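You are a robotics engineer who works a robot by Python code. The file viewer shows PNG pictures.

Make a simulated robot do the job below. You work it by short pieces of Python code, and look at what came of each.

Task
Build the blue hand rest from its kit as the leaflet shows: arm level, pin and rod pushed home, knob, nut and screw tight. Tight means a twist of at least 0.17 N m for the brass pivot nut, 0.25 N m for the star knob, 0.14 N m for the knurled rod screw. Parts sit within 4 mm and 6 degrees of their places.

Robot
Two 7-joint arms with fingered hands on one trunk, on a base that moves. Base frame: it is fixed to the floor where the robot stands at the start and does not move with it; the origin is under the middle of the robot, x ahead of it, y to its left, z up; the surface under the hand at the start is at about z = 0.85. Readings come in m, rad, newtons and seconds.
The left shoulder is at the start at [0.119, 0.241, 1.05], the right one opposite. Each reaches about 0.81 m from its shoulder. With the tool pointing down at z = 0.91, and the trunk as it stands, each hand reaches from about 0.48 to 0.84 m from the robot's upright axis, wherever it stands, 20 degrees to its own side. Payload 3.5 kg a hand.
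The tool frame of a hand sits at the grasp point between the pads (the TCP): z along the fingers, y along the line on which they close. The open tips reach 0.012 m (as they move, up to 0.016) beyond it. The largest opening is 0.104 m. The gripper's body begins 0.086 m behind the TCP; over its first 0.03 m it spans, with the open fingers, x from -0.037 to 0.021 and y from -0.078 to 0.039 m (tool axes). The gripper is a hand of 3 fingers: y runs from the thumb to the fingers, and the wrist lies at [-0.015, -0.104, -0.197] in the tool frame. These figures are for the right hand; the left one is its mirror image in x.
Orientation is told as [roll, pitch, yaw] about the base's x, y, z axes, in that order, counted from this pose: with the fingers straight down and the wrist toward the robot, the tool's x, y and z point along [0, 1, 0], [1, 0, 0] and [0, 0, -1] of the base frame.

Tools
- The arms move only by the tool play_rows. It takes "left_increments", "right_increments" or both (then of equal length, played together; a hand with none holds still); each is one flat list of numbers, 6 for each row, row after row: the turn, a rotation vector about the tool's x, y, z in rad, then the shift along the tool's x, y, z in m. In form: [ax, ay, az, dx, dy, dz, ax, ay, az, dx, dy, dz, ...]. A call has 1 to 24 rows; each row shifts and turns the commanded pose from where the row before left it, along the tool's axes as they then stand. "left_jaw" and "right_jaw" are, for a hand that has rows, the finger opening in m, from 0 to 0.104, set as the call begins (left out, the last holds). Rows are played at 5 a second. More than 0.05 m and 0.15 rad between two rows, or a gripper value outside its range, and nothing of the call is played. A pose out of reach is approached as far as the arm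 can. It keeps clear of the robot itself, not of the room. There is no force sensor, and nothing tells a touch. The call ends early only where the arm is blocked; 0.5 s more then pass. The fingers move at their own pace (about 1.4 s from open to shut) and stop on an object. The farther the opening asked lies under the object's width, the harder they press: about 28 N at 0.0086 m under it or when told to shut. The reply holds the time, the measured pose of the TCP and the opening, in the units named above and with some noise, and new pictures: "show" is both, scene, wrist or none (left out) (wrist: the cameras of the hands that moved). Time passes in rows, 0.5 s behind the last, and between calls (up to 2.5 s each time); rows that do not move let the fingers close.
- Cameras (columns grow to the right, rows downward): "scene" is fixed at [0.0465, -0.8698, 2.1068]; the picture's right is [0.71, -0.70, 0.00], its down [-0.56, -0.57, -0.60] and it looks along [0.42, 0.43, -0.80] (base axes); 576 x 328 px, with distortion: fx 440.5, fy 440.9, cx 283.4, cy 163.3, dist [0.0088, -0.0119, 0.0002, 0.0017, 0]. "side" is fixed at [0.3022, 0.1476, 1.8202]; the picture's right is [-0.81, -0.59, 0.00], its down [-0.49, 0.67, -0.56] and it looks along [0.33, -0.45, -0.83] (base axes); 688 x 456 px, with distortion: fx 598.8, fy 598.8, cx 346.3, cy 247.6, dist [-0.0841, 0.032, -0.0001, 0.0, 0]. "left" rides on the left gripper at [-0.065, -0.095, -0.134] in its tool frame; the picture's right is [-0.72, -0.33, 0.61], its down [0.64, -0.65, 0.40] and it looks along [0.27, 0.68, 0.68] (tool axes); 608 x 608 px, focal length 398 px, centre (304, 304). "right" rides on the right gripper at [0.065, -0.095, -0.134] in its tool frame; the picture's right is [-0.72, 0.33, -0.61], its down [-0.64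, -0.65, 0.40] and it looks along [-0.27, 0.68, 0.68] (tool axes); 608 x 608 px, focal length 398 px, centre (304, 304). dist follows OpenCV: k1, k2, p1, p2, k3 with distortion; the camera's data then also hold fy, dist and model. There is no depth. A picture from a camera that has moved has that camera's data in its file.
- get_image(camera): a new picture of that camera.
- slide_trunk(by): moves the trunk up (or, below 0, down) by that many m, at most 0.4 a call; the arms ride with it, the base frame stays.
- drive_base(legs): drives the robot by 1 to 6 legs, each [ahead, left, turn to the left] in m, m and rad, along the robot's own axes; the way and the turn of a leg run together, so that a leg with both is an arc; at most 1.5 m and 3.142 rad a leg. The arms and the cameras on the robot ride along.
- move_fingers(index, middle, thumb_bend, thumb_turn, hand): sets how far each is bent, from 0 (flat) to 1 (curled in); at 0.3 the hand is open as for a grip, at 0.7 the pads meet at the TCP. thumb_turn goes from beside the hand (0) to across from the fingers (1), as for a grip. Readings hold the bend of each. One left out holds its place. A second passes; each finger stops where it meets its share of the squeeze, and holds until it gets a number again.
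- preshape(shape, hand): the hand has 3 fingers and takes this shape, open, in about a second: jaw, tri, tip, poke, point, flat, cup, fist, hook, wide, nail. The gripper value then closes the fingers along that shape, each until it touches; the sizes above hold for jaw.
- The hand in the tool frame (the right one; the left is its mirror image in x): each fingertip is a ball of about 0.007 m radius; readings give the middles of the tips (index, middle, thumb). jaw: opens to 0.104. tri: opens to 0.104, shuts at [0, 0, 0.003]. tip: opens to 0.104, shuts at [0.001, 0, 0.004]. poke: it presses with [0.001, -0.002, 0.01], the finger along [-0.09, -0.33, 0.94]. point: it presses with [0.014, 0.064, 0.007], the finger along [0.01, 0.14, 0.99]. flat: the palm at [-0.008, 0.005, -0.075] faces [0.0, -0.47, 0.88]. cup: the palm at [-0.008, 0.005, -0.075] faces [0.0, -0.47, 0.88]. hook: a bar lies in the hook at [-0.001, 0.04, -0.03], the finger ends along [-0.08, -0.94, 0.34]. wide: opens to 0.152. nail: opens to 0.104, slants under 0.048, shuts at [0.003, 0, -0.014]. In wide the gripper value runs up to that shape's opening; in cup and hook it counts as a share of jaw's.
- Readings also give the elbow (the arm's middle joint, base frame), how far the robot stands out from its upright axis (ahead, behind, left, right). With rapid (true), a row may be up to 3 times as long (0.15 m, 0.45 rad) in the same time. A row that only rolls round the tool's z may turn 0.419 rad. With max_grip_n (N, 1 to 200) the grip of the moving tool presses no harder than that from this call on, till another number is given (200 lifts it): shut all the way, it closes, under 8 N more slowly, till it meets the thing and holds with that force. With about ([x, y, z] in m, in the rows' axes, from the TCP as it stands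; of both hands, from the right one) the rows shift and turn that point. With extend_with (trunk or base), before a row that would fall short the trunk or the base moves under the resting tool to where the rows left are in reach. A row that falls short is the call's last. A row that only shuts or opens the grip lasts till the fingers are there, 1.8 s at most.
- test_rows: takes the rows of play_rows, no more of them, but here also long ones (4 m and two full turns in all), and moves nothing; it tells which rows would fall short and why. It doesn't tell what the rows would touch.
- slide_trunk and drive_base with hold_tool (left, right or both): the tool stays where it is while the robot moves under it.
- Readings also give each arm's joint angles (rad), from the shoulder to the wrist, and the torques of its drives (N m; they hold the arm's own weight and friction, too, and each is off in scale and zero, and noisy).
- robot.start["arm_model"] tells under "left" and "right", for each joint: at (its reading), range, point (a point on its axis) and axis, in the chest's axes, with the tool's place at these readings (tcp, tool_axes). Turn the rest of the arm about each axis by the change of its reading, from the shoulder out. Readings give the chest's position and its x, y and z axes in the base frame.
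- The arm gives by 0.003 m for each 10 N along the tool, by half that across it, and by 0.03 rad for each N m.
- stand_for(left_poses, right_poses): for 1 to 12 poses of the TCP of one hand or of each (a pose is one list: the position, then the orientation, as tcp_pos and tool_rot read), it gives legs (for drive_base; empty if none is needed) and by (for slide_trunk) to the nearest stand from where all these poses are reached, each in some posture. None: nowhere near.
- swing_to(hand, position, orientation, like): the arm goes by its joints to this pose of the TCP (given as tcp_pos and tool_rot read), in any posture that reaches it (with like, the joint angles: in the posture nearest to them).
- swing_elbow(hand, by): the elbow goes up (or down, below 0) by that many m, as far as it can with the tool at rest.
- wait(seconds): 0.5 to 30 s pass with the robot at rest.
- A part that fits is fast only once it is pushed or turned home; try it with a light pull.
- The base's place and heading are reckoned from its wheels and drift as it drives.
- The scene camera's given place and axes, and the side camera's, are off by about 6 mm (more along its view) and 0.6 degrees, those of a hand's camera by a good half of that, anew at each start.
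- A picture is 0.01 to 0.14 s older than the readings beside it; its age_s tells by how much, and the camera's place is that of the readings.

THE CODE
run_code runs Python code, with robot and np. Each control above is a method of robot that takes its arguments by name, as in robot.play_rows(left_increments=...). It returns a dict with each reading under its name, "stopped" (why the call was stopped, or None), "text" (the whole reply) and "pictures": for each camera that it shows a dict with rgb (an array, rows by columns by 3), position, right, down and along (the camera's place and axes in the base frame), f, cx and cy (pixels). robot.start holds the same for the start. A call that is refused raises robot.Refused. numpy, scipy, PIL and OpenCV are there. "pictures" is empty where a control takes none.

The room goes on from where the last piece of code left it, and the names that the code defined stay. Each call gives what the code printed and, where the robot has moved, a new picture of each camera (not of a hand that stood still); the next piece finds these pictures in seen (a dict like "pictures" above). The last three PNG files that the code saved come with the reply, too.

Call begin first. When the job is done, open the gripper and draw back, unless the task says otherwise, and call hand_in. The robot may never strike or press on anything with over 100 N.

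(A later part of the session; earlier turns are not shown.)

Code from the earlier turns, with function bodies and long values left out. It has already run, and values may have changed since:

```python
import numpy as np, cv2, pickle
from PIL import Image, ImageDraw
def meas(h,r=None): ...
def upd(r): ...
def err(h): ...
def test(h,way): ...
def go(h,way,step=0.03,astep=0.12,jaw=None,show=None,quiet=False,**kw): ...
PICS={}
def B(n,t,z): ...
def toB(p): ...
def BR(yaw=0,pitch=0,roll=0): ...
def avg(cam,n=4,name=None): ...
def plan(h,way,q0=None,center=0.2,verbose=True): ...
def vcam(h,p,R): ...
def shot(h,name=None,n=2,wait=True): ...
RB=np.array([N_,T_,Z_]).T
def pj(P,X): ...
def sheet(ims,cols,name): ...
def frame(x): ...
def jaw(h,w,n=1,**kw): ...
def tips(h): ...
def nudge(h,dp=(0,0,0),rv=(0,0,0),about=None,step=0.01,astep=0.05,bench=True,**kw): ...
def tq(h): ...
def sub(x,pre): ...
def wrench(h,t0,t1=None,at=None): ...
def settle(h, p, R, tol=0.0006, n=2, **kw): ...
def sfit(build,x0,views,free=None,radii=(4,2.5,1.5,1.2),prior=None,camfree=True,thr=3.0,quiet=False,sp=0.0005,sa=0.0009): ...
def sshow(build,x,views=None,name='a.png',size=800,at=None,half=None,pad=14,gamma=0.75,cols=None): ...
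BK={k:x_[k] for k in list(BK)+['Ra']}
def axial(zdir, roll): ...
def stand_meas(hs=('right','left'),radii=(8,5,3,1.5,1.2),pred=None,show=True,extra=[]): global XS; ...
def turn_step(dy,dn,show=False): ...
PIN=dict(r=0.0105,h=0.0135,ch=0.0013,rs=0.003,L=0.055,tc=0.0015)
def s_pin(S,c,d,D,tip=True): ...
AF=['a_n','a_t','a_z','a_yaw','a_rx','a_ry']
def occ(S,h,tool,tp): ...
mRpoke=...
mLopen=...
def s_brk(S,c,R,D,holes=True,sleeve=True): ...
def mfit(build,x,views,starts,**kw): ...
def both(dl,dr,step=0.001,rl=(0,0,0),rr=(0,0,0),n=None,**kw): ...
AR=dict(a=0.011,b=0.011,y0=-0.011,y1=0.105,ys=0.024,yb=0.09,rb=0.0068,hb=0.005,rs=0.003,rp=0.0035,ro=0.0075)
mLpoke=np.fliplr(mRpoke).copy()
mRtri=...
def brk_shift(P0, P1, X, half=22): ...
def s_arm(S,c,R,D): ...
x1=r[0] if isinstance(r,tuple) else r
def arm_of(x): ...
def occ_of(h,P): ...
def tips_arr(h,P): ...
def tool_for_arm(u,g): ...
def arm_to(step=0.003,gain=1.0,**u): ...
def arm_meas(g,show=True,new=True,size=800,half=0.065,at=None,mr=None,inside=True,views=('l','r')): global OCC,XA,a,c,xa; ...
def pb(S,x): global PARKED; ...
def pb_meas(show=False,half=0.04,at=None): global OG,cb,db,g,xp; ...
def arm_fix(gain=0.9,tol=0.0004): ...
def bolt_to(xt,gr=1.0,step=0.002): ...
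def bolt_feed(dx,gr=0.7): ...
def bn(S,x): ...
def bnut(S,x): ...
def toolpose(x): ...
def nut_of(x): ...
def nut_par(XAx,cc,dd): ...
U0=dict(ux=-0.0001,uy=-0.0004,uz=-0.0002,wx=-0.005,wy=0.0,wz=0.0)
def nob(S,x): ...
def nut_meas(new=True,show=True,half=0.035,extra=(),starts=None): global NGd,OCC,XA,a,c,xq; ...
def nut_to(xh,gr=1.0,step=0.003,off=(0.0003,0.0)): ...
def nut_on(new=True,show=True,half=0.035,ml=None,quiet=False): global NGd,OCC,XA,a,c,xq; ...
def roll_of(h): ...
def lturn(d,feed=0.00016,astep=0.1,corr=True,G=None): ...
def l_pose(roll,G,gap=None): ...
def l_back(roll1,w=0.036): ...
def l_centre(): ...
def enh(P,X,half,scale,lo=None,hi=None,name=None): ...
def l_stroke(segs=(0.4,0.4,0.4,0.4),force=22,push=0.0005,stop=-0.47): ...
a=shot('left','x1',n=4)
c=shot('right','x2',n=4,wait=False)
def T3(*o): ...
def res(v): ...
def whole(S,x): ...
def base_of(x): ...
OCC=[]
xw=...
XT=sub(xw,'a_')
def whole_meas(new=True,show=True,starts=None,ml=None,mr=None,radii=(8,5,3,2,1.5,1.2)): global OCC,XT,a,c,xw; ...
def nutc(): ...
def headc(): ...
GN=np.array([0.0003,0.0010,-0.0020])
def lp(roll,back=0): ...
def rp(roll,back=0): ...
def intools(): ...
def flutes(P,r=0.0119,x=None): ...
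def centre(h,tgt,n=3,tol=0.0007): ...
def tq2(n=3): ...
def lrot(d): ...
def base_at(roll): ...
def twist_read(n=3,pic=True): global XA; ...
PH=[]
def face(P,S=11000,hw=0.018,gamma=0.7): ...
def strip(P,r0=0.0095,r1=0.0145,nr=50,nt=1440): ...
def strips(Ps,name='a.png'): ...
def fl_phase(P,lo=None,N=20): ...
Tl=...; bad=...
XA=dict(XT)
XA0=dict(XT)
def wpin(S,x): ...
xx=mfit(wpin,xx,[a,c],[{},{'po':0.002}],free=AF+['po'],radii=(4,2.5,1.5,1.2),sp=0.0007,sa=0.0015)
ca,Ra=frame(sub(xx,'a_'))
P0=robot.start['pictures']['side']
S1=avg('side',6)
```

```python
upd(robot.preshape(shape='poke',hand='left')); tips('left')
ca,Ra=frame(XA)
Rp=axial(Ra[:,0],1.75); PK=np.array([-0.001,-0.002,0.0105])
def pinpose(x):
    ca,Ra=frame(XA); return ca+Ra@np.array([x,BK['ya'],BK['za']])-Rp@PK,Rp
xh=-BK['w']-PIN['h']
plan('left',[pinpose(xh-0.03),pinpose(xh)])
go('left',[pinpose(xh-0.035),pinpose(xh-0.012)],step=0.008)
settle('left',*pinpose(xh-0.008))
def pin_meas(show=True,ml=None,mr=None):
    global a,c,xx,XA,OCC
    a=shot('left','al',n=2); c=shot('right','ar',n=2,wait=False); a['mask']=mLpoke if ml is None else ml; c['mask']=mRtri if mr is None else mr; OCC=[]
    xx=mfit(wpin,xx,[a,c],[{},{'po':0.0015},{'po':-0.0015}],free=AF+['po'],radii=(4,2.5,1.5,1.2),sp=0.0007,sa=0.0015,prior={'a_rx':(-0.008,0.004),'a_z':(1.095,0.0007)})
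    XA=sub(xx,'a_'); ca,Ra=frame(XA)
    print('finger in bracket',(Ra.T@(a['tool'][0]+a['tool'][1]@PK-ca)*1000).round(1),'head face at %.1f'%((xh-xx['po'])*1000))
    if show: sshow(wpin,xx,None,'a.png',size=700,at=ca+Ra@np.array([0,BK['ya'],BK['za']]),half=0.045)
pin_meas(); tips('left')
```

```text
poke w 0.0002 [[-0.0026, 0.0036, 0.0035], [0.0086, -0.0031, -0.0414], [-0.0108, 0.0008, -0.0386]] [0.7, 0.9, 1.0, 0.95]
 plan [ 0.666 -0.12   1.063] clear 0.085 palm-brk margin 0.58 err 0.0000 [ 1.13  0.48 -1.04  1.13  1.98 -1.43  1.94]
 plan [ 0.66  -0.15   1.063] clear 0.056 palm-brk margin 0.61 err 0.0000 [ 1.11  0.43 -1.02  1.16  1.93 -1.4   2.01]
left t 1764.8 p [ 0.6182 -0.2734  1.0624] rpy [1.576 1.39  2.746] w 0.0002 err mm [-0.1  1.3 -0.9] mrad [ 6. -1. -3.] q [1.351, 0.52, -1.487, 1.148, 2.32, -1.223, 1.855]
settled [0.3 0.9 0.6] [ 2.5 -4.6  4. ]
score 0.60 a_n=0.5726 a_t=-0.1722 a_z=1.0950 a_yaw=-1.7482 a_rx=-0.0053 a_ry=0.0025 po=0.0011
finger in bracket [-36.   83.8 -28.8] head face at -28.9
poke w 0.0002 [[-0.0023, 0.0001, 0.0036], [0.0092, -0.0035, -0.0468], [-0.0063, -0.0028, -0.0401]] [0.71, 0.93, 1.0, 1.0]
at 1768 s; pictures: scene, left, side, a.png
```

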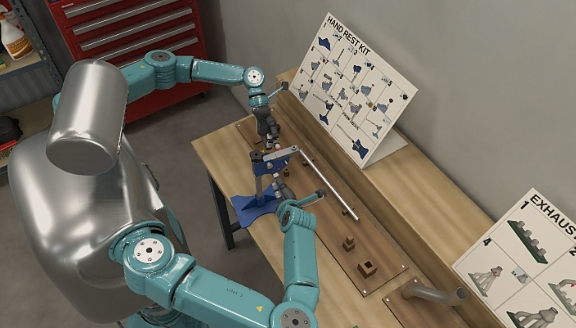

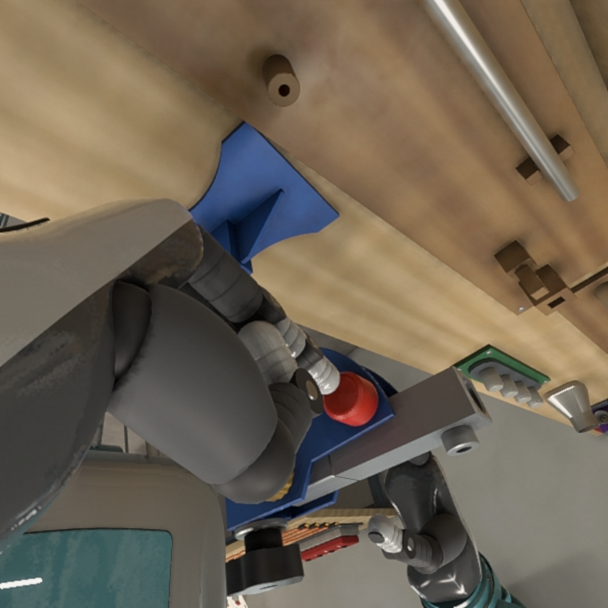

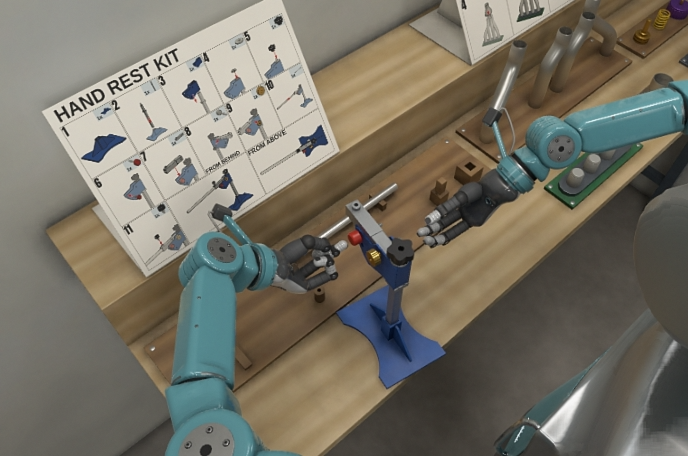

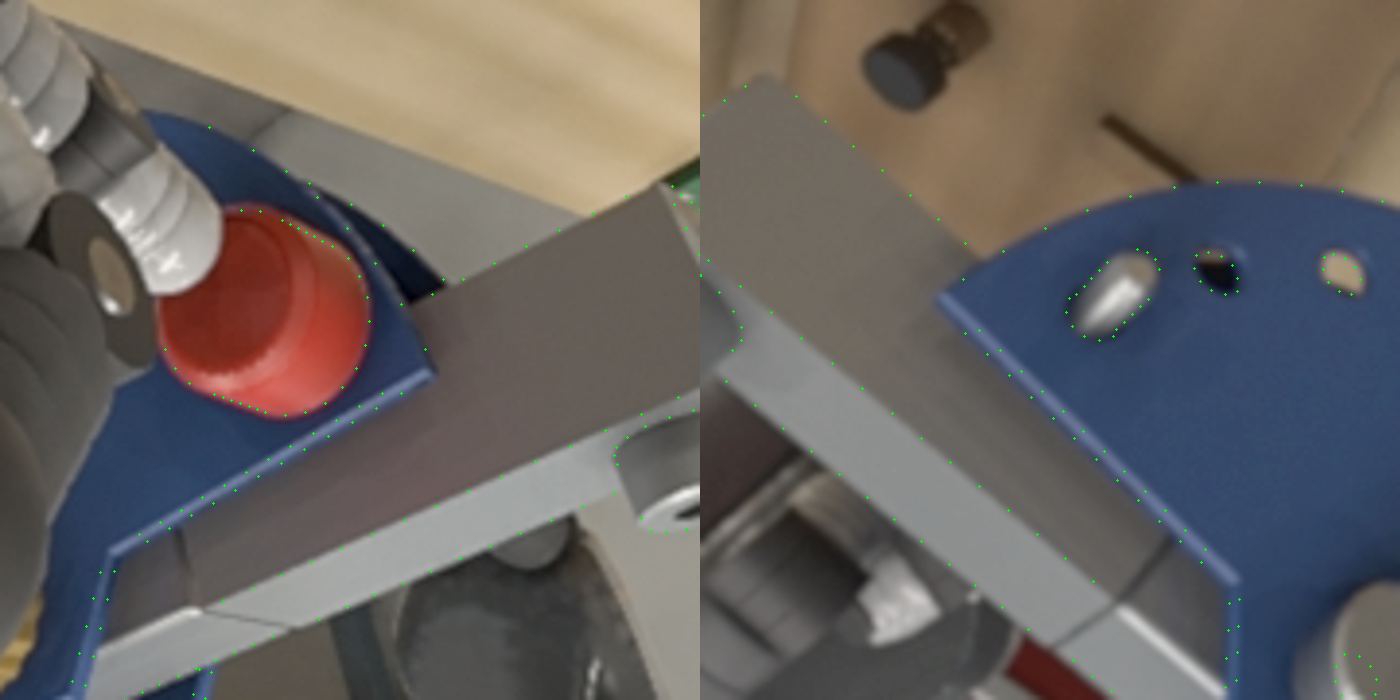

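```python
ca,Ra=frame(XA)
C0=avg('right',4); C0=shot('right','C0',n=4)
Xt=ca+Ra@np.array([0.025,BK['ya'],BK['za']]); Xb=ca+Ra@np.array([BK['w'],BK['yb2'],BK['zb2']-0.006])
def shift(P0,P1,X,half):
    uv=pj(P0,X); u,v=int(round(uv[0])),int(round(uv[1]))
    A=np.asarray(P0['rgb'],np.float32).mean(2); Bm=np.asarray(P1['rgb'],np.float32).mean(2)
    t_=cv2.resize(A[v-half:v+half,u-half:u+half],None,fx=5,fy=5,interpolation=cv2.INTER_CUBIC)
    s_=cv2.resize(Bm[v-half-10:v+half+10,u-half-10:u+half+10],None,fx=5,fy=5,interpolation=cv2.INTER_CUBIC)
    r=cv2.matchTemplate(s_,t_,cv2.TM_CCOEFF_NORMED); j=np.unravel_index(r.argmax(),r.shape)
    d=np.array([j[1],j[0]])/5-10; ax=(pj(P0,X+Ra[:,0]*0.001)-uv)
    return round(float(d@ax/(ax@ax)),2)
nudge('left',Ra[:,0]*0.005,bench=False,step=0.002,quiet=True)
for i in range(6):
    nudge('left',Ra[:,0]*0.0013,bench=False,step=0.0007,quiet=True)
    C1=shot('right','C1',n=2); st,sb=shift(C0,C1,Xt,6),shift(C0,C1,Xb,14)
    print('finger x %.1f'%((Ra.T@(meas('left')[0]+meas('left')[1]@PK-ca))[0]*1000),'pin tip',st,'bracket',sb,(RB.T@err('left')[0]*1000).round(1))
    if sb>2.0: break
pin_meas()
```

```text
finger x -29.8 pin tip 1.21 bracket 0.68 [-0.6  0.9 -0.8]
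finger x -29.5 pin tip 2.01 bracket 1.24 [-0.4  1.9  0.4]
finger x -28.2 pin tip 3.21 bracket 2.51 [-0.2  1.8  1.5]
score 0.50 a_n=0.5729 a_t=-0.1727 a_z=1.0956 a_yaw=-1.7523 a_rx=-0.0097 a_ry=0.0255 po=0.0022
finger in bracket [-28.1  83.3 -28.9] head face at -30.0
at 1775 s; pictures: scene, left, side, a.png
```

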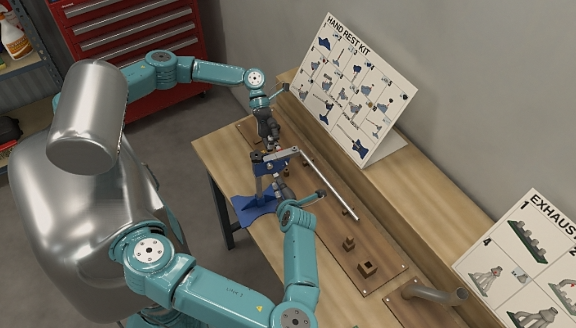

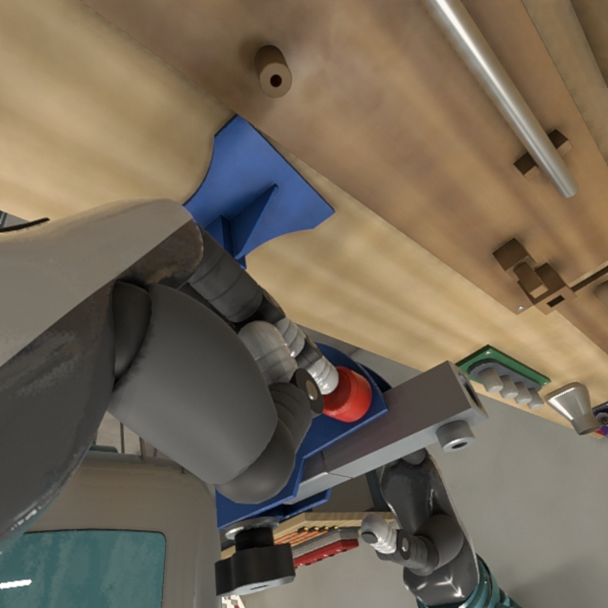

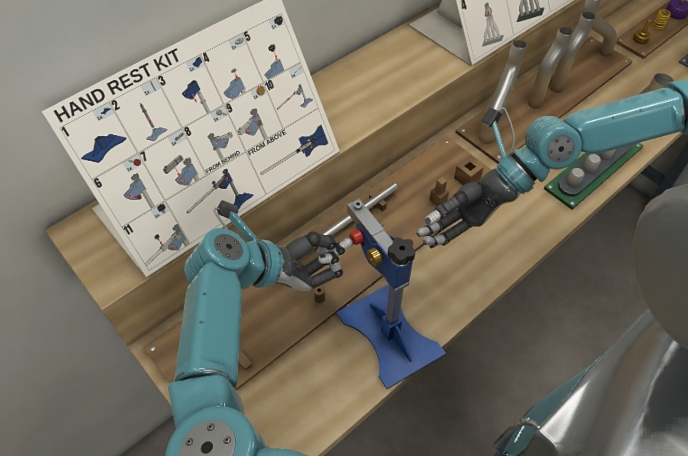

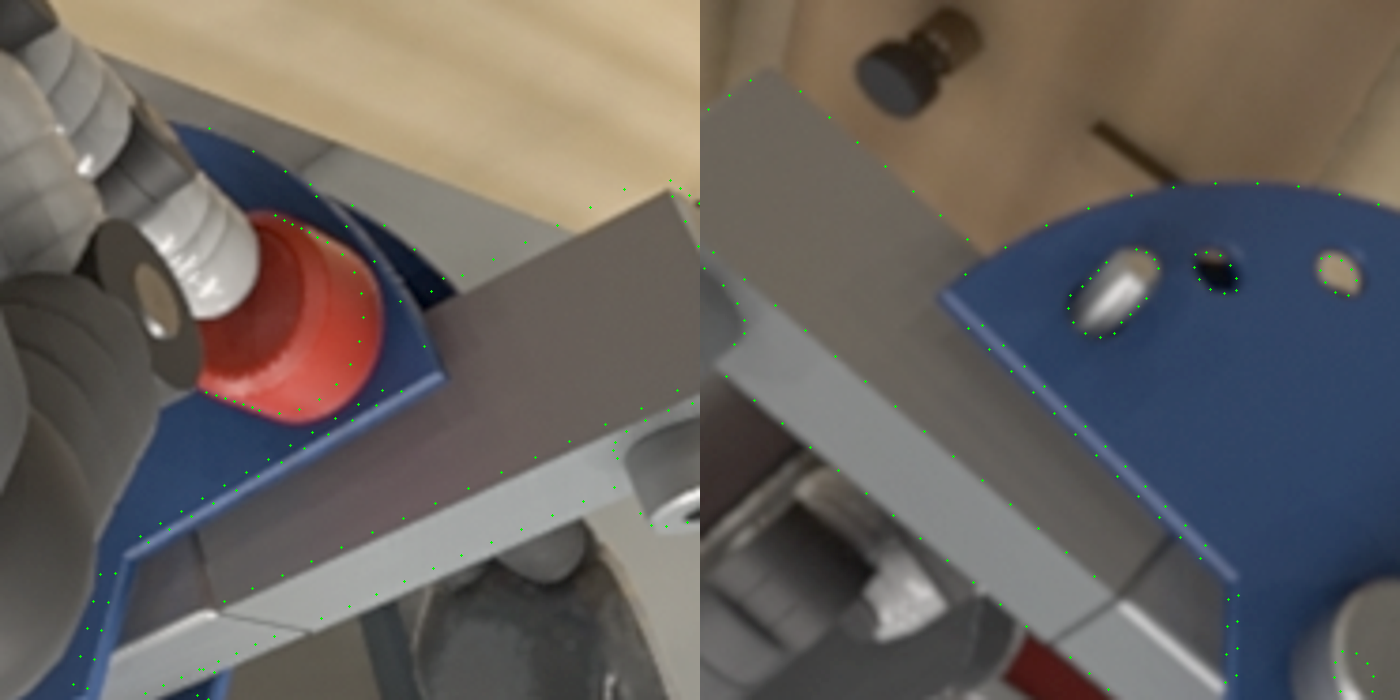

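```python
nudge('left',-Ra[:,0]*0.005,bench=False,step=0.001,quiet=True)
XA=dict(XA0); ca,Ra=frame(XA)
upd(robot.preshape(shape='poke',hand='right'))
PKR=np.array([0.001,-0.002,0.0105]); Rq=axial(-Ra[:,0],1.5)
def backpose(d):
    ca,Ra=frame(XA); return ca+Ra@np.array([BK['w']+d,0.064,-0.034])-Rq@PKR,Rq
plan('right',[backpose(0.04),backpose(0.0)])
go('right',[backpose(0.04),backpose(0.012)],step=0.008)
settle('right',*backpose(0.006))
xx={'a_'+k:v for k,v in XA.items()}; xx['po']=0.001
pin_meas(mr=mRpoke); tips('right')
ca,Ra=frame(XA); print('right finger',(Ra.T@(c['tool'][0]+c['tool'][1]@PKR-ca)*1000).round(1))
```

```text
plan [ 0.622 -0.248  1.059] clear 0.076 palm-brk margin 0.64 err 0.0000 [ 1.21  0.95 -1.46  1.87  1.84 -0.62  2.3 ]
 plan [ 0.63  -0.208  1.058] clear 0.037 palm-brk margin 0.54 err 0.0000 [ 1.17  0.84 -1.4   1.84  1.69 -0.64  2.46]
right t 1780.6 p [ 0.5655 -0.3482  1.0566] rpy [ 1.488  1.503 -0.485] w 0.0001 err mm [-1.4 -0.5 -1.8] mrad [ 2.  3. -5.] q [1.375, 0.878, -1.682, 1.859, 1.864, -0.487, 2.367]
settled [-0.4  0.3  0.1] [ 4.   5.  -4.6]
score 0.55 a_n=0.5727 a_t=-0.1722 a_z=1.0955 a_yaw=-1.7529 a_rx=-0.0048 a_ry=-0.0010 po=0.0008
finger in bracket [-33.   83.4 -29.5] head face at -28.6
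poke w 0.0001 [[0.0023, 0.0016, 0.0035], [-0.0088, -0.0044, -0.0467], [0.0057, -0.0033, -0.0413]] [0.71, 0.93, 1.0, 1.0]
right finger [ 20.4  63.1 -34.7]
at 1784 s; pictures: scene, right, left, side, a.png
```

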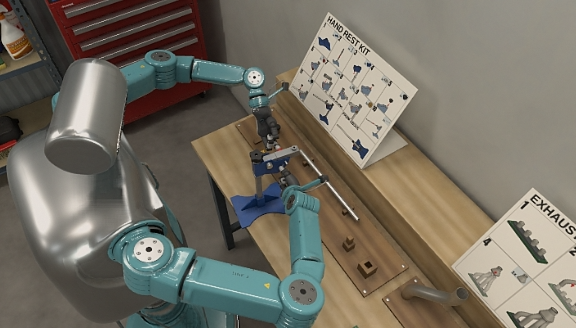

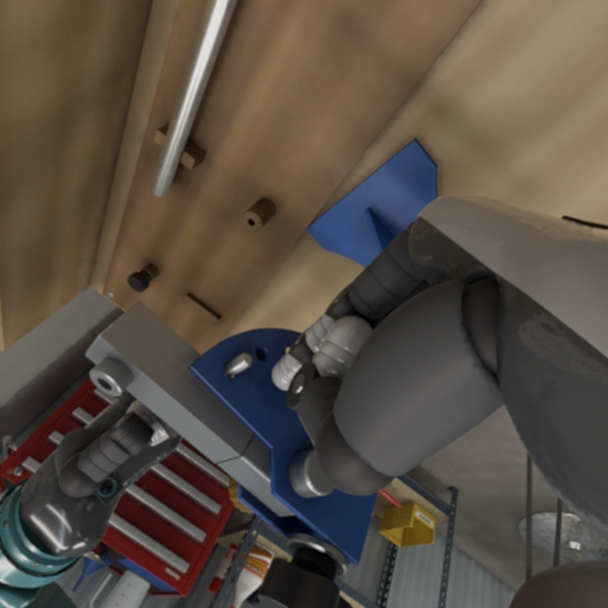

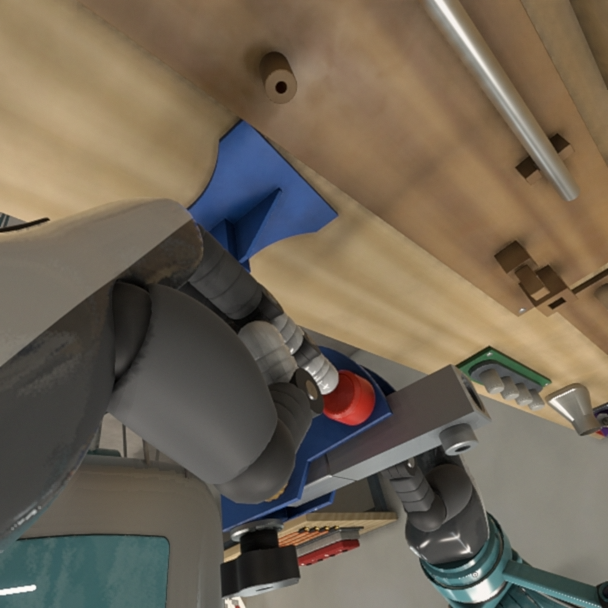

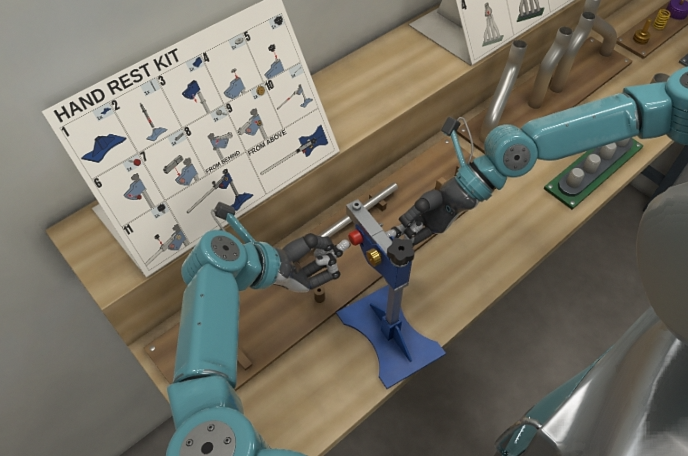

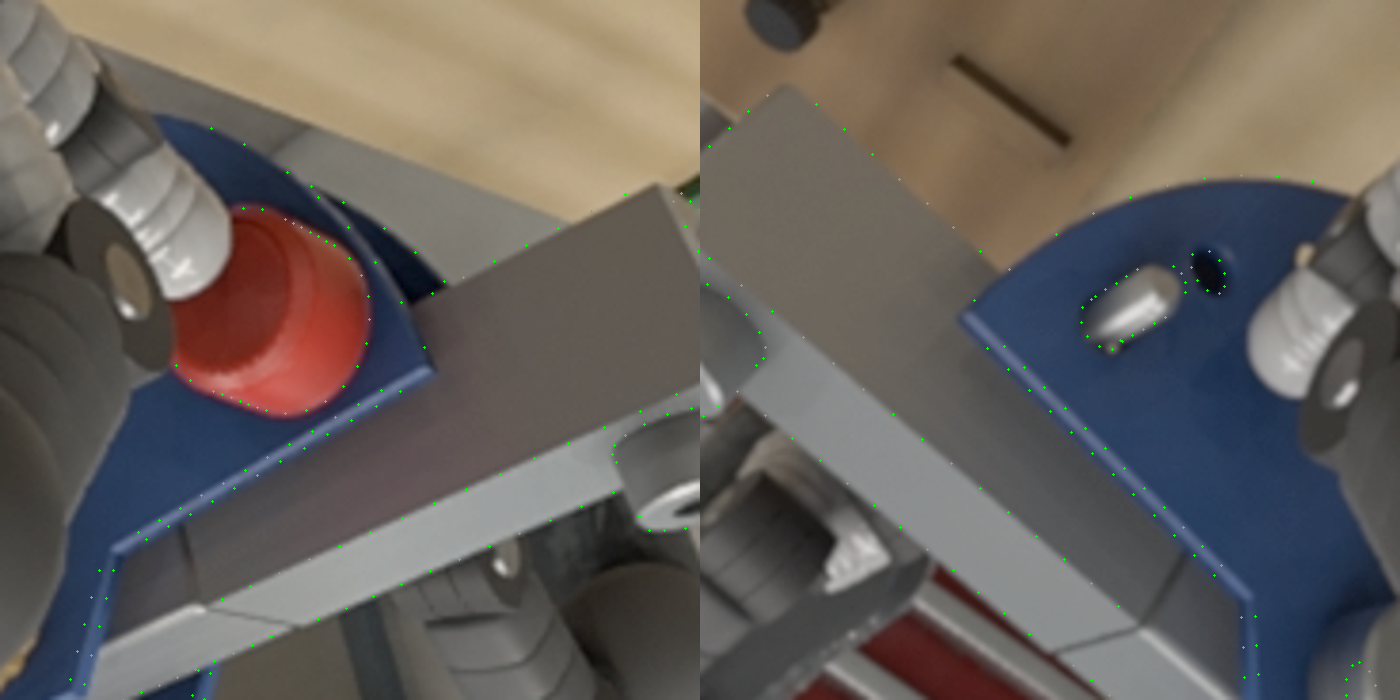

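```python
ca,Ra=frame(XA)
Xt=ca+Ra@np.array([0.025,BK['ya'],BK['za']]); Xb=ca+Ra@np.array([BK['w'],0.092,-0.0195])
nudge('right',-Ra[:,0]*0.0055,bench=False,step=0.002,quiet=True)
nudge('left',Ra[:,0]*0.003,bench=False,step=0.002,quiet=True)
C0=shot('right','C0',n=4); L0,R0_,_,_=tq2(2); S0=avg('side',3)
for i in range(4):
    both(RB.T@Ra[:,0]*0.0016,RB.T@Ra[:,0]*-0.0009,step=0.0006)
    C1=shot('right','C1',n=3); st,sb=shift(C0,C1,Xt,6),shift(C0,C1,Xb,9)
    L,Rr,_,_=tq2(2); fl=wrench('left',L0,L)[:3]; fr=wrench('right',R0_,Rr)[:3]
    print('pin tip',st,'plate',sb,'FL',fl.round(1),'FR',fr.round(1),'side',brk_shift(S0,avg('side',3),ca+Ra@np.array([0,0.11,0]),12))
    if np.linalg.norm(fl)>8: break
pin_meas(mr=mRpoke)
```

```text
pin tip -1.22 plate -1.16 FL [-1.3 -0.9  0.2] FR [0.2 0.8 0.7] side (array([ 0.12, -0.08], dtype=float32), 0.99)
pin tip -0.24 plate -0.37 FL [-0.1 -3.9 -0.3] FR [-0.3  2.1  1.3] side (array([ 0.56, -0.4 ], dtype=float32), 0.92)
pin tip 3.65 plate 3.77 FL [ 0.8 -2.9  0. ] FR [-0.2  1.   1.8] side (array([ 1.65, -0.97], dtype=float32), 0.93)
pin tip 4.43 plate 4.76 FL [-0.6 -5.3 -0.1] FR [-0.4  2.9  0.9] side (array([ 1.7 , -0.96], dtype=float32), 0.93)
score 0.55 a_n=0.5710 a_t=-0.1734 a_z=1.0955 a_yaw=-1.7709 a_rx=-0.0063 a_ry=-0.0031 po=0.0014
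finger in bracket [-29.9  86.  -30.2] head face at -29.3
at 1798 s; pictures: scene, right, left, side, a.png
```

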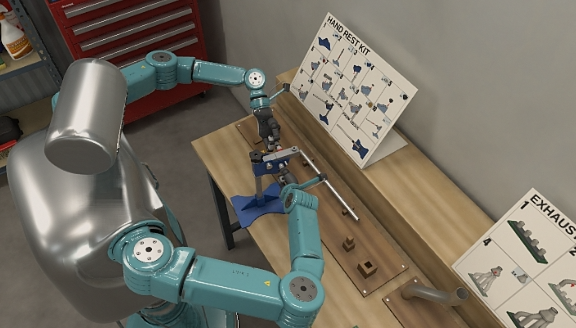

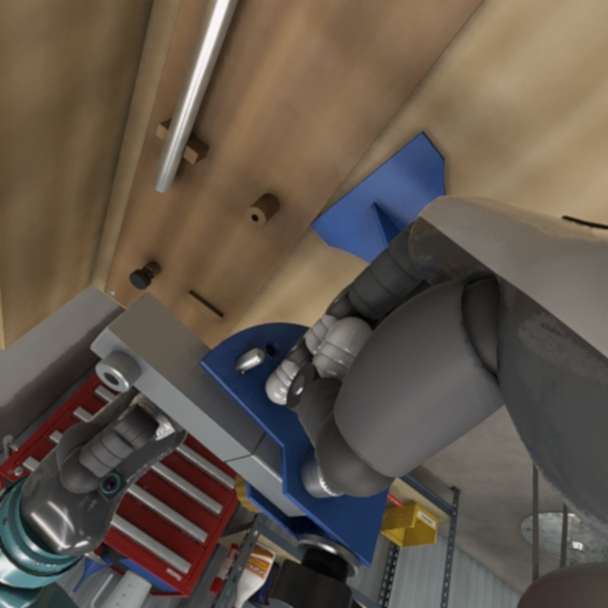

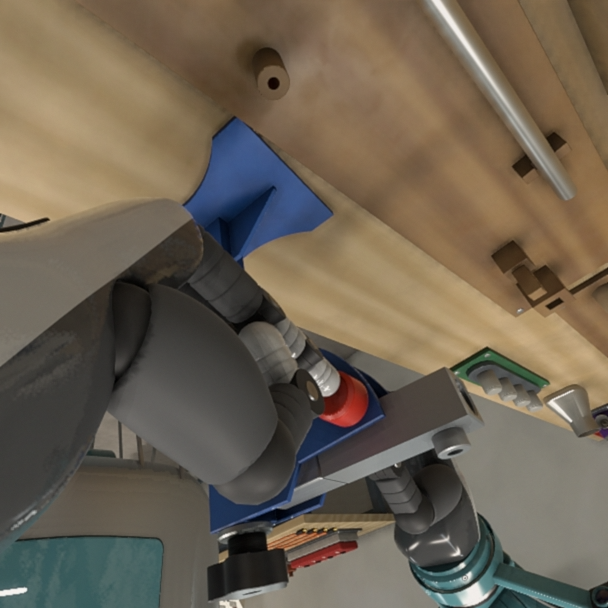

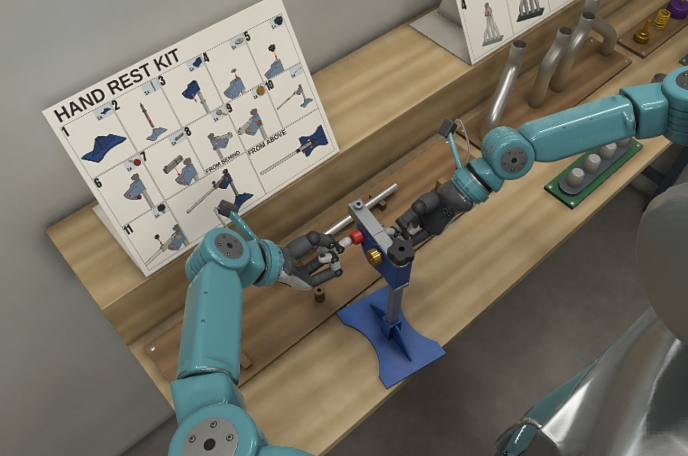

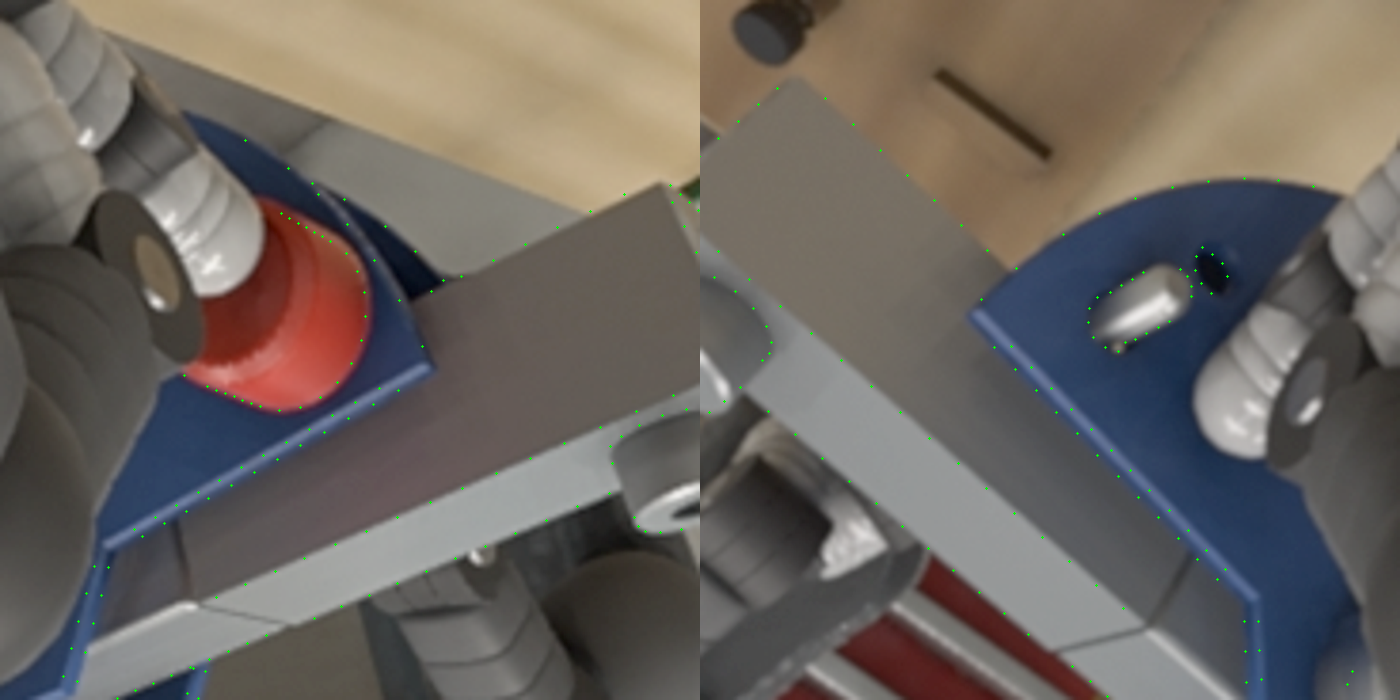

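```python
both(RB.T@Ra[:,0]*-0.006,RB.T@Ra[:,0]*0.004,step=0.001)
both(RB.T@Ra[:,0]*-0.04,RB.T@Ra[:,0]*0.045,step=0.008)
def wpin2(S,x):
    ca,Ra=frame(sub(x,'a_'))
    s_brk(S,ca,Ra,BK)
    s_pin(S,ca+Ra@np.array([-BK['w']-PIN['h']-x['po'],BK['ya'],BK['za']-0.0004]),Ra[:,0],PIN)
xo_={k:x1[k] for k in AF}; xo_['po']=0
for V in ([PICS['t1l'],PICS['t1r']],):
    mfit(wpin2,xo_,V,[{},{'po':0.0015},{'po':-0.0015}],free=AF+['po'],radii=(4,2.5,1.5,1.2),sp=0.0007,sa=0.0015)
xx={'a_'+k:v for k,v in XA0.items()}; xx['po']=0.0005
pin_meas(mr=mRpoke)
```

```text
score 0.58 a_n=0.5666 a_t=-0.1819 a_z=1.0967 a_yaw=-1.5892 a_rx=-0.0086 a_ry=0.0026 po=0.0018
score 0.53 a_n=0.5726 a_t=-0.1742 a_z=1.0954 a_yaw=-1.7590 a_rx=-0.0074 a_ry=0.0062 po=0.0024
finger in bracket [-70.   74.2 -28.8] head face at -30.3
at 1802 s; pictures: scene, right, left, side, a.png
```

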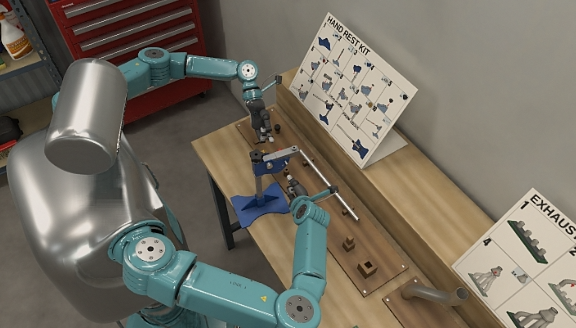

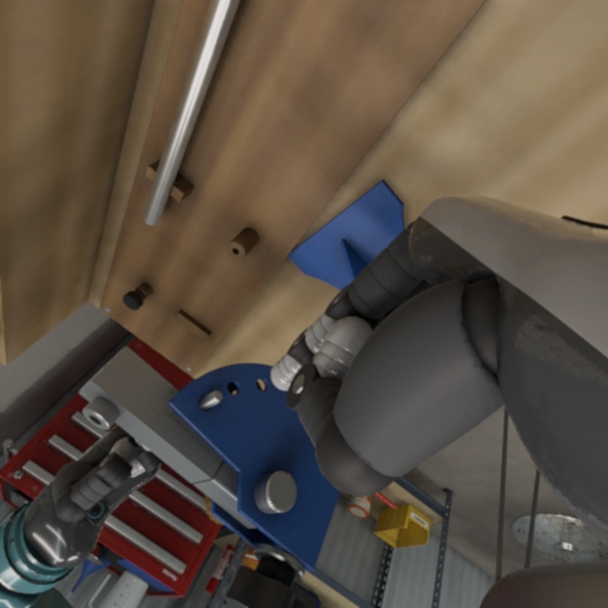

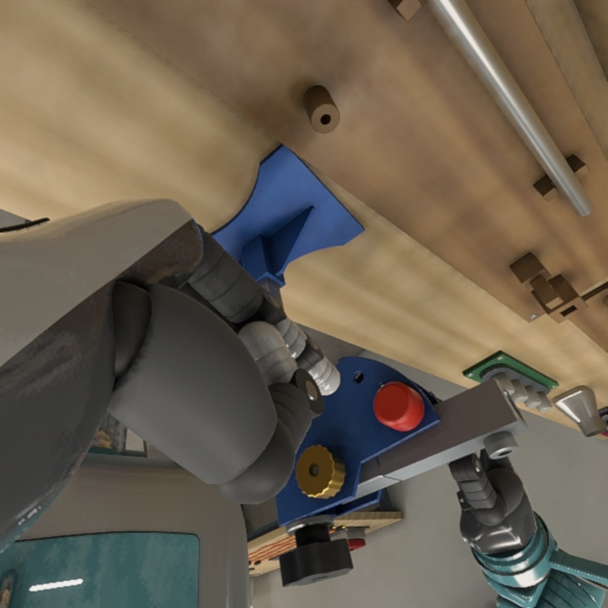

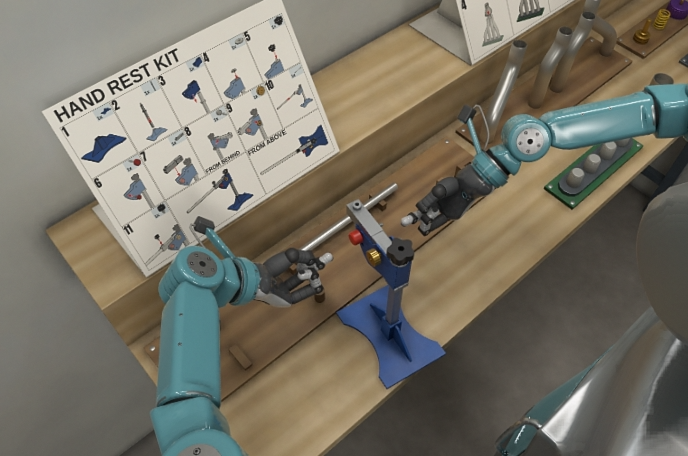

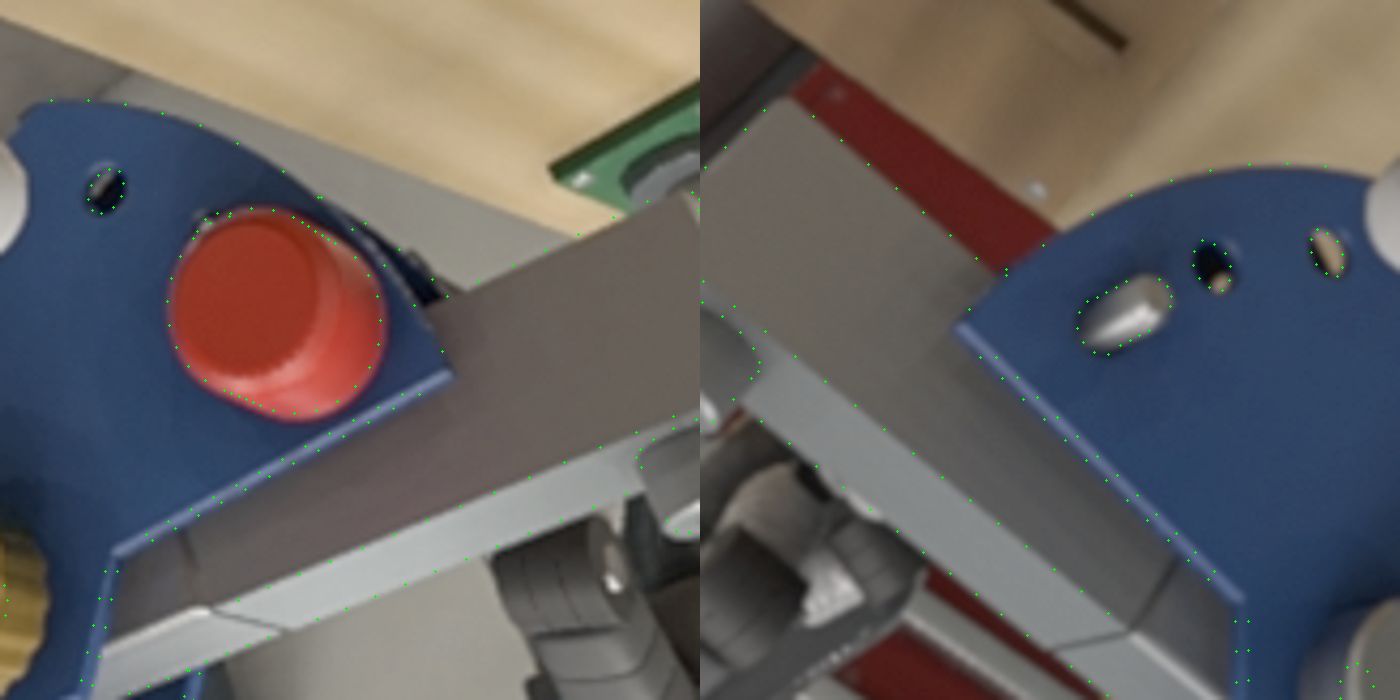

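```python
Cn=shot('right','Cn',n=8)
def tipview(P,XX,hw=16,sc=14):
    ca,Ra=frame(XX); X=ca+Ra@np.array([0.021,BK['ya'],BK['za']])
    return enh(P,X,hw,sc,5,190)
Xq=dict(XA); 
sheet([tipview(PICS['t1r'],sub(x1,'a_')),tipview(PICS['C0'],XA0),tipview(PICS['C1'],XA),tipview(Cn,XA)],4,'a.png')
print([k for k in PICS][:400])
```

```text
['leaf1', 'leaf2', 'leaf3', 'leaf4', 'leaf5', 'leaf6', 'leaf7', 'cl0', 'cl1', 'cl2', 'cl7', 'cl5', 'cl4', 'cl8', 'cr5', 'cr5b', 'cr0', 'cr1', 'cr2', 'cr7', 'cr4', 'cr8', 'b1', 'b2', 'b3', 'p3', 'p1', 'p2', 'hand1', 'p5', 'p6', 'p7', 'p8', 'p9', 'p10', 'p11', 'i1r', 'i1l', 'i2r', 'i2l', 'i3r', 'i3l', 'i4r', 'i4l', 'i5r', 'i5l', 'i6r', 'i6l', 'k1', 'k2', 'k3', 'k4', 'j1r', 'j1l', 'j2l', 'j3r', 'j3l', 'j4r', 'j4l', 'w1', 'w2', 'w3', 'w4', 'w5', 'w6r', 'w6l', 'w7r', 'w7l', 'n1', 'n2', 'n3', 'n3l', 'n4', 'n5', 'n6', 'n7r', 'n7l', 'n8r', 'n8l', 'n9r', 'n9l', 'sd0', 'sc0', 'sr', 'sl', 'r0', 'q1', 'q1r', 'q2', 'q3', 'q4', 'q5', 'q6', 'q6r', 'q7', 'q7r', 'pl', 'pr', 'pv', 'hp', 'm1', 'm2', 'm3', 'm4', 'ol', 'or', 'pk', 'floor', 'm5', 'm6', 'al', 'm7', 'm8', 'al2', 'm9', 'm10', 'm11', 't1l', 't1r', 'A1', 'A2', 'A3', 'A4', 'A5', 'A6', 'ar', 'N1', 'N2', 'N3', 'N4', 'N5', 'N6', 'h1', 'h2', 'x1', 'x2', 'C0', 'C1', 'Cn']
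at 1803 s; pictures: scene, side, a.png
```

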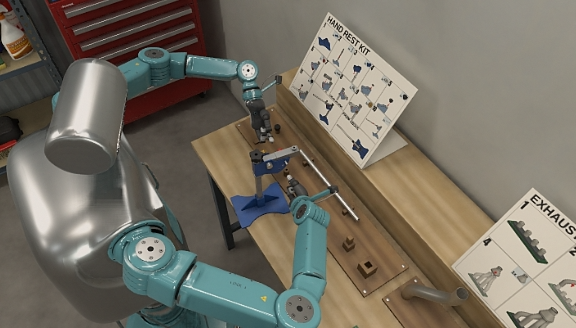

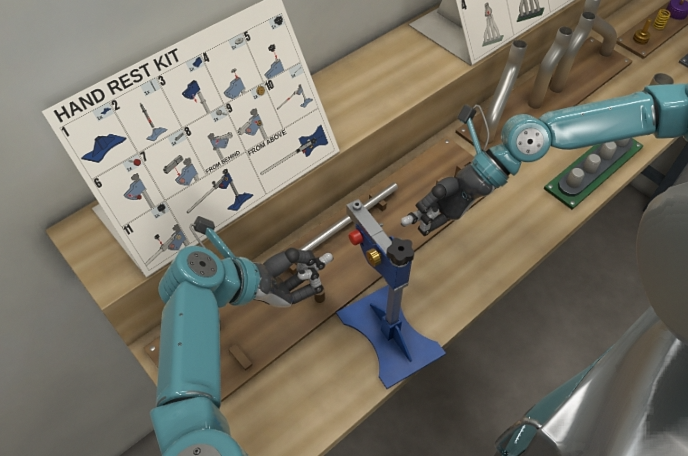

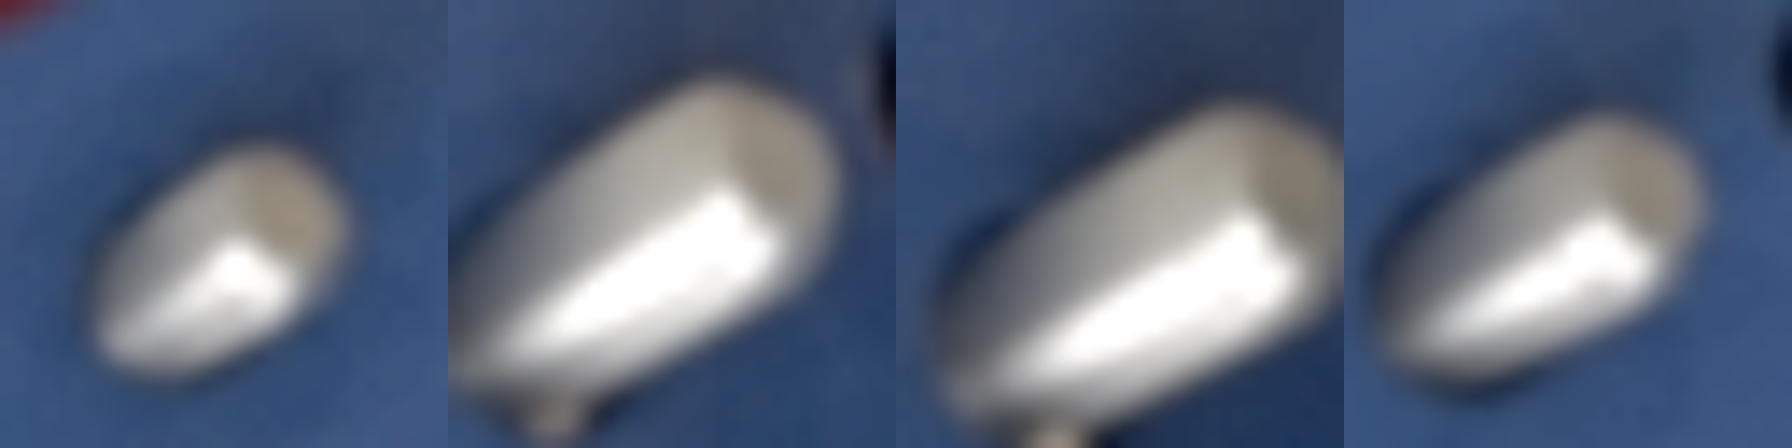

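```python
def wtip(S,x):
    ca,Ra=frame(sub(x,'a_'))
    s_brk(S,ca,Ra,BK)
    if S.vis: 
        cA,RA=arm_of(dict(x,**U0)); S.box(cA+RA[:,1]*0.045,RA,0.011,0.056,-0.011,0.011,0,0)
    D=dict(PIN); D['rs']=x['rs']
    s_pin(S,ca+Ra@np.array([-BK['w']-PIN['h']-x['po'],BK['ya']+x['py'],BK['za']+x['pz']]),Ra[:,0],D)
for nm,XX,m in (('t1r',sub(x1,'a_'),mRtri),('Cn',XA,mRpoke),('C0',XA0,mRpoke),('C1',XA,mRpoke),('x2',None,None)):
    if XX is None: continue
    P=PICS[nm]; P['mask']=m
    x={'a_'+k:v for k,v in XX.items()}; x.update(po=0.001,py=0,pz=-0.0005,rs=0.0031)
    pr={k:(x[k],0.002 if k in('a_n','a_t','a_z') else 0.01) for k in AF}; pr.update(py=(0,0.0002),pz=(-0.0005,0.0002),rs=(0.0031,0.0001))
    print(nm,end=' ')
    r=mfit(wtip,x,[P],[{},{'po':0.0015},{'po':-0.0015}],free=AF+['po','py','pz','rs'],radii=(5,3,2,1.2),camfree=False,prior=pr)
```

```text
t1r score 0.59 a_n=0.5666 a_t=-0.1812 a_z=1.0962 a_yaw=-1.5903 a_rx=-0.0021 a_ry=-0.0061 po=0.0041 py=-0.0000 pz=-0.0005 rs=0.0031
Cn score 0.69 a_n=0.5733 a_t=-0.1716 a_z=1.0951 a_yaw=-1.7634 a_rx=-0.0100 a_ry=0.0015 po=0.0026 py=-0.0001 pz=-0.0005 rs=0.0031
C0 score 0.67 a_n=0.5729 a_t=-0.1717 a_z=1.0955 a_yaw=-1.7515 a_rx=-0.0135 a_ry=0.0063 po=0.0022 py=-0.0000 pz=-0.0005 rs=0.0031
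C1 score 0.66 a_n=0.5717 a_t=-0.1727 a_z=1.0953 a_yaw=-1.7694 a_rx=-0.0112 a_ry=0.0094 po=0.0022 py=-0.0002 pz=-0.0004 rs=0.0031
at 1803 s; pictures: none, as the robot has not moved
```

```python
ca,Ra=frame(XA)
nudge('left',-Ra[:,0]*0.04,bench=False,step=0.01)
upd(robot.preshape(shape='tri',hand='left')); jaw('left',0.036,4)
Rv=BR(XA['yaw']+np.pi/2)
camoff=vcam('left',np.zeros(3),Rv)['position']
pv=ca+Ra@np.array([-BK['w']-0.001,0.01,0.115])-camoff
print(toB(pv))
way=[(B(0.66,0.0,1.09),axial(Ra[:,0],1.2)),(B(0.64,0.02,1.08),BR(-0.9,-0.6)),(B(0.66,-0.03,1.08),Rv),(pv,Rv)]
plan('left',way); print(test('left',way))
```

```text
left t 1803.8 p [ 0.6376 -0.2065  1.0648] rpy [1.581 1.39  2.75 ] w 0.0002 err mm [0.2 2.5 1.2] mrad [ 3. -1.  0.] q [1.344, 0.628, -1.471, 1.096, 2.351, -1.344, 1.744]
[ 0.6881 -0.1179  1.0809]
 plan [ 0.66 -0.    1.09] clear 0.136 cam-leaf margin 0.64 err 0.0000 [ 0.88  0.81 -0.72  1.43  1.93 -1.3   1.49]
 plan [0.64 0.02 1.08] clear 0.182 palm-shelf margin 0.52 err 0.0000 [ 0.38  0.95 -0.36  1.99  1.55 -0.66 -0.53]
 plan [ 0.66 -0.03  1.08] clear 0.088 cam-post margin 0.39 err 0.0000 [ 1.27  0.71 -1.18  1.98  0.83 -1.45  0.98]
 plan [ 0.688 -0.118  1.081] clear 0.046 cam-post margin 0.61 err 0.0000 [ 1.49  0.44 -1.44  1.74  0.87 -1.37  1.14]
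every row is in reach
left fingertips at the last pose, as now bent (base frame): [[0.666, -0.277, 1.077], [0.673, -0.262, 1.077], [0.623, -0.249, 1.078]]
at 1807 s; pictures: scene, left, side
```

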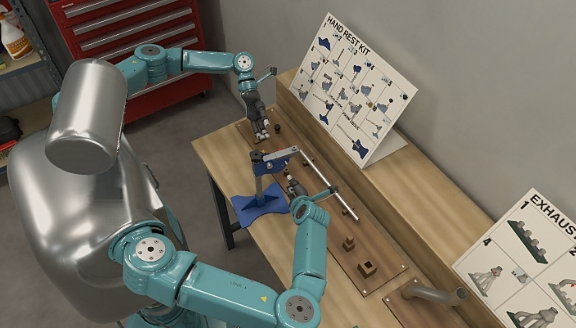

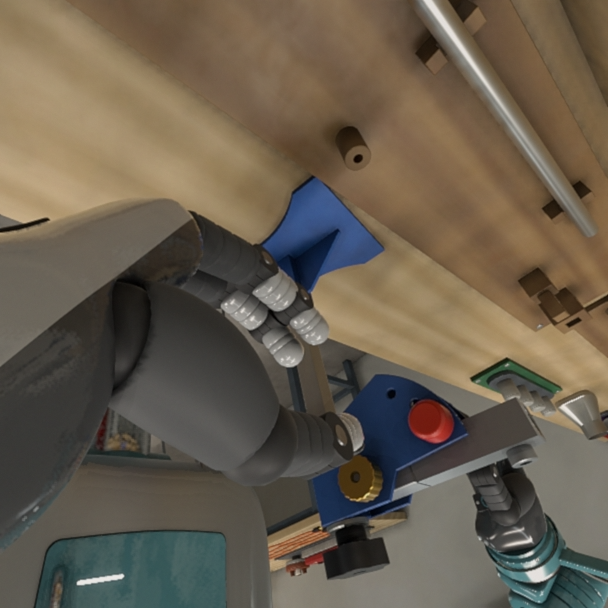

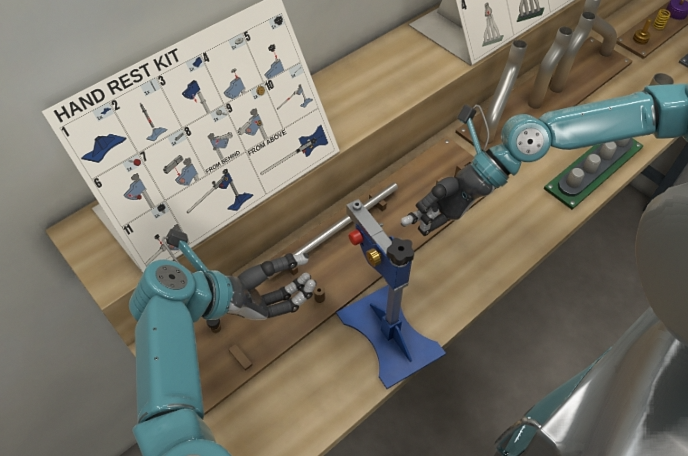

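```python
go('left',way,step=0.02,astep=0.1)
V1=shot('left','V1',n=8); V1['mask']=mLopen
x={'a_'+k:v for k,v in XA.items()}; x['po']=0.001; OCC=[]
cR=shot('right','ar',n=2); cR['mask']=mRpoke
x=mfit(wpin,x,[V1,cR],[{},{'po':0.0015},{'po':-0.0015}],free=AF+['po'],radii=(4,2.5,1.5,1.2),sp=0.0007,sa=0.0015)
ca,Ra=frame(sub(x,'a_')); print('cam in bracket',Ra.T@(V1['position']-ca))
sheet([enh(V1,ca+Ra@np.array([-0.012,BK['ya'],BK['za']]),60,7,5,210),enh(V1,ca+Ra@np.array([-0.012,BK['yp'],BK['zp']]),60,7,5,210)],2,'a.png')
```

```text
left t 1817.4 p [ 0.6476 -0.2598  1.0827] rpy [ 0.001 -0.001 -0.401] w 0.0357 err mm [-0.   0.9  1.8] mrad [ 1. -1.  0.] q [1.349, 0.414, -1.255, 1.742, 0.775, -1.477, 1.035]
score 0.60 a_n=0.5730 a_t=-0.1738 a_z=1.0958 a_yaw=-1.7565 a_rx=-0.0063 a_ry=0.0076 po=0.0022
cam in bracket [-0.0151  0.0082  0.116 ]
at 1818 s; pictures: scene, left, side, a.png
```

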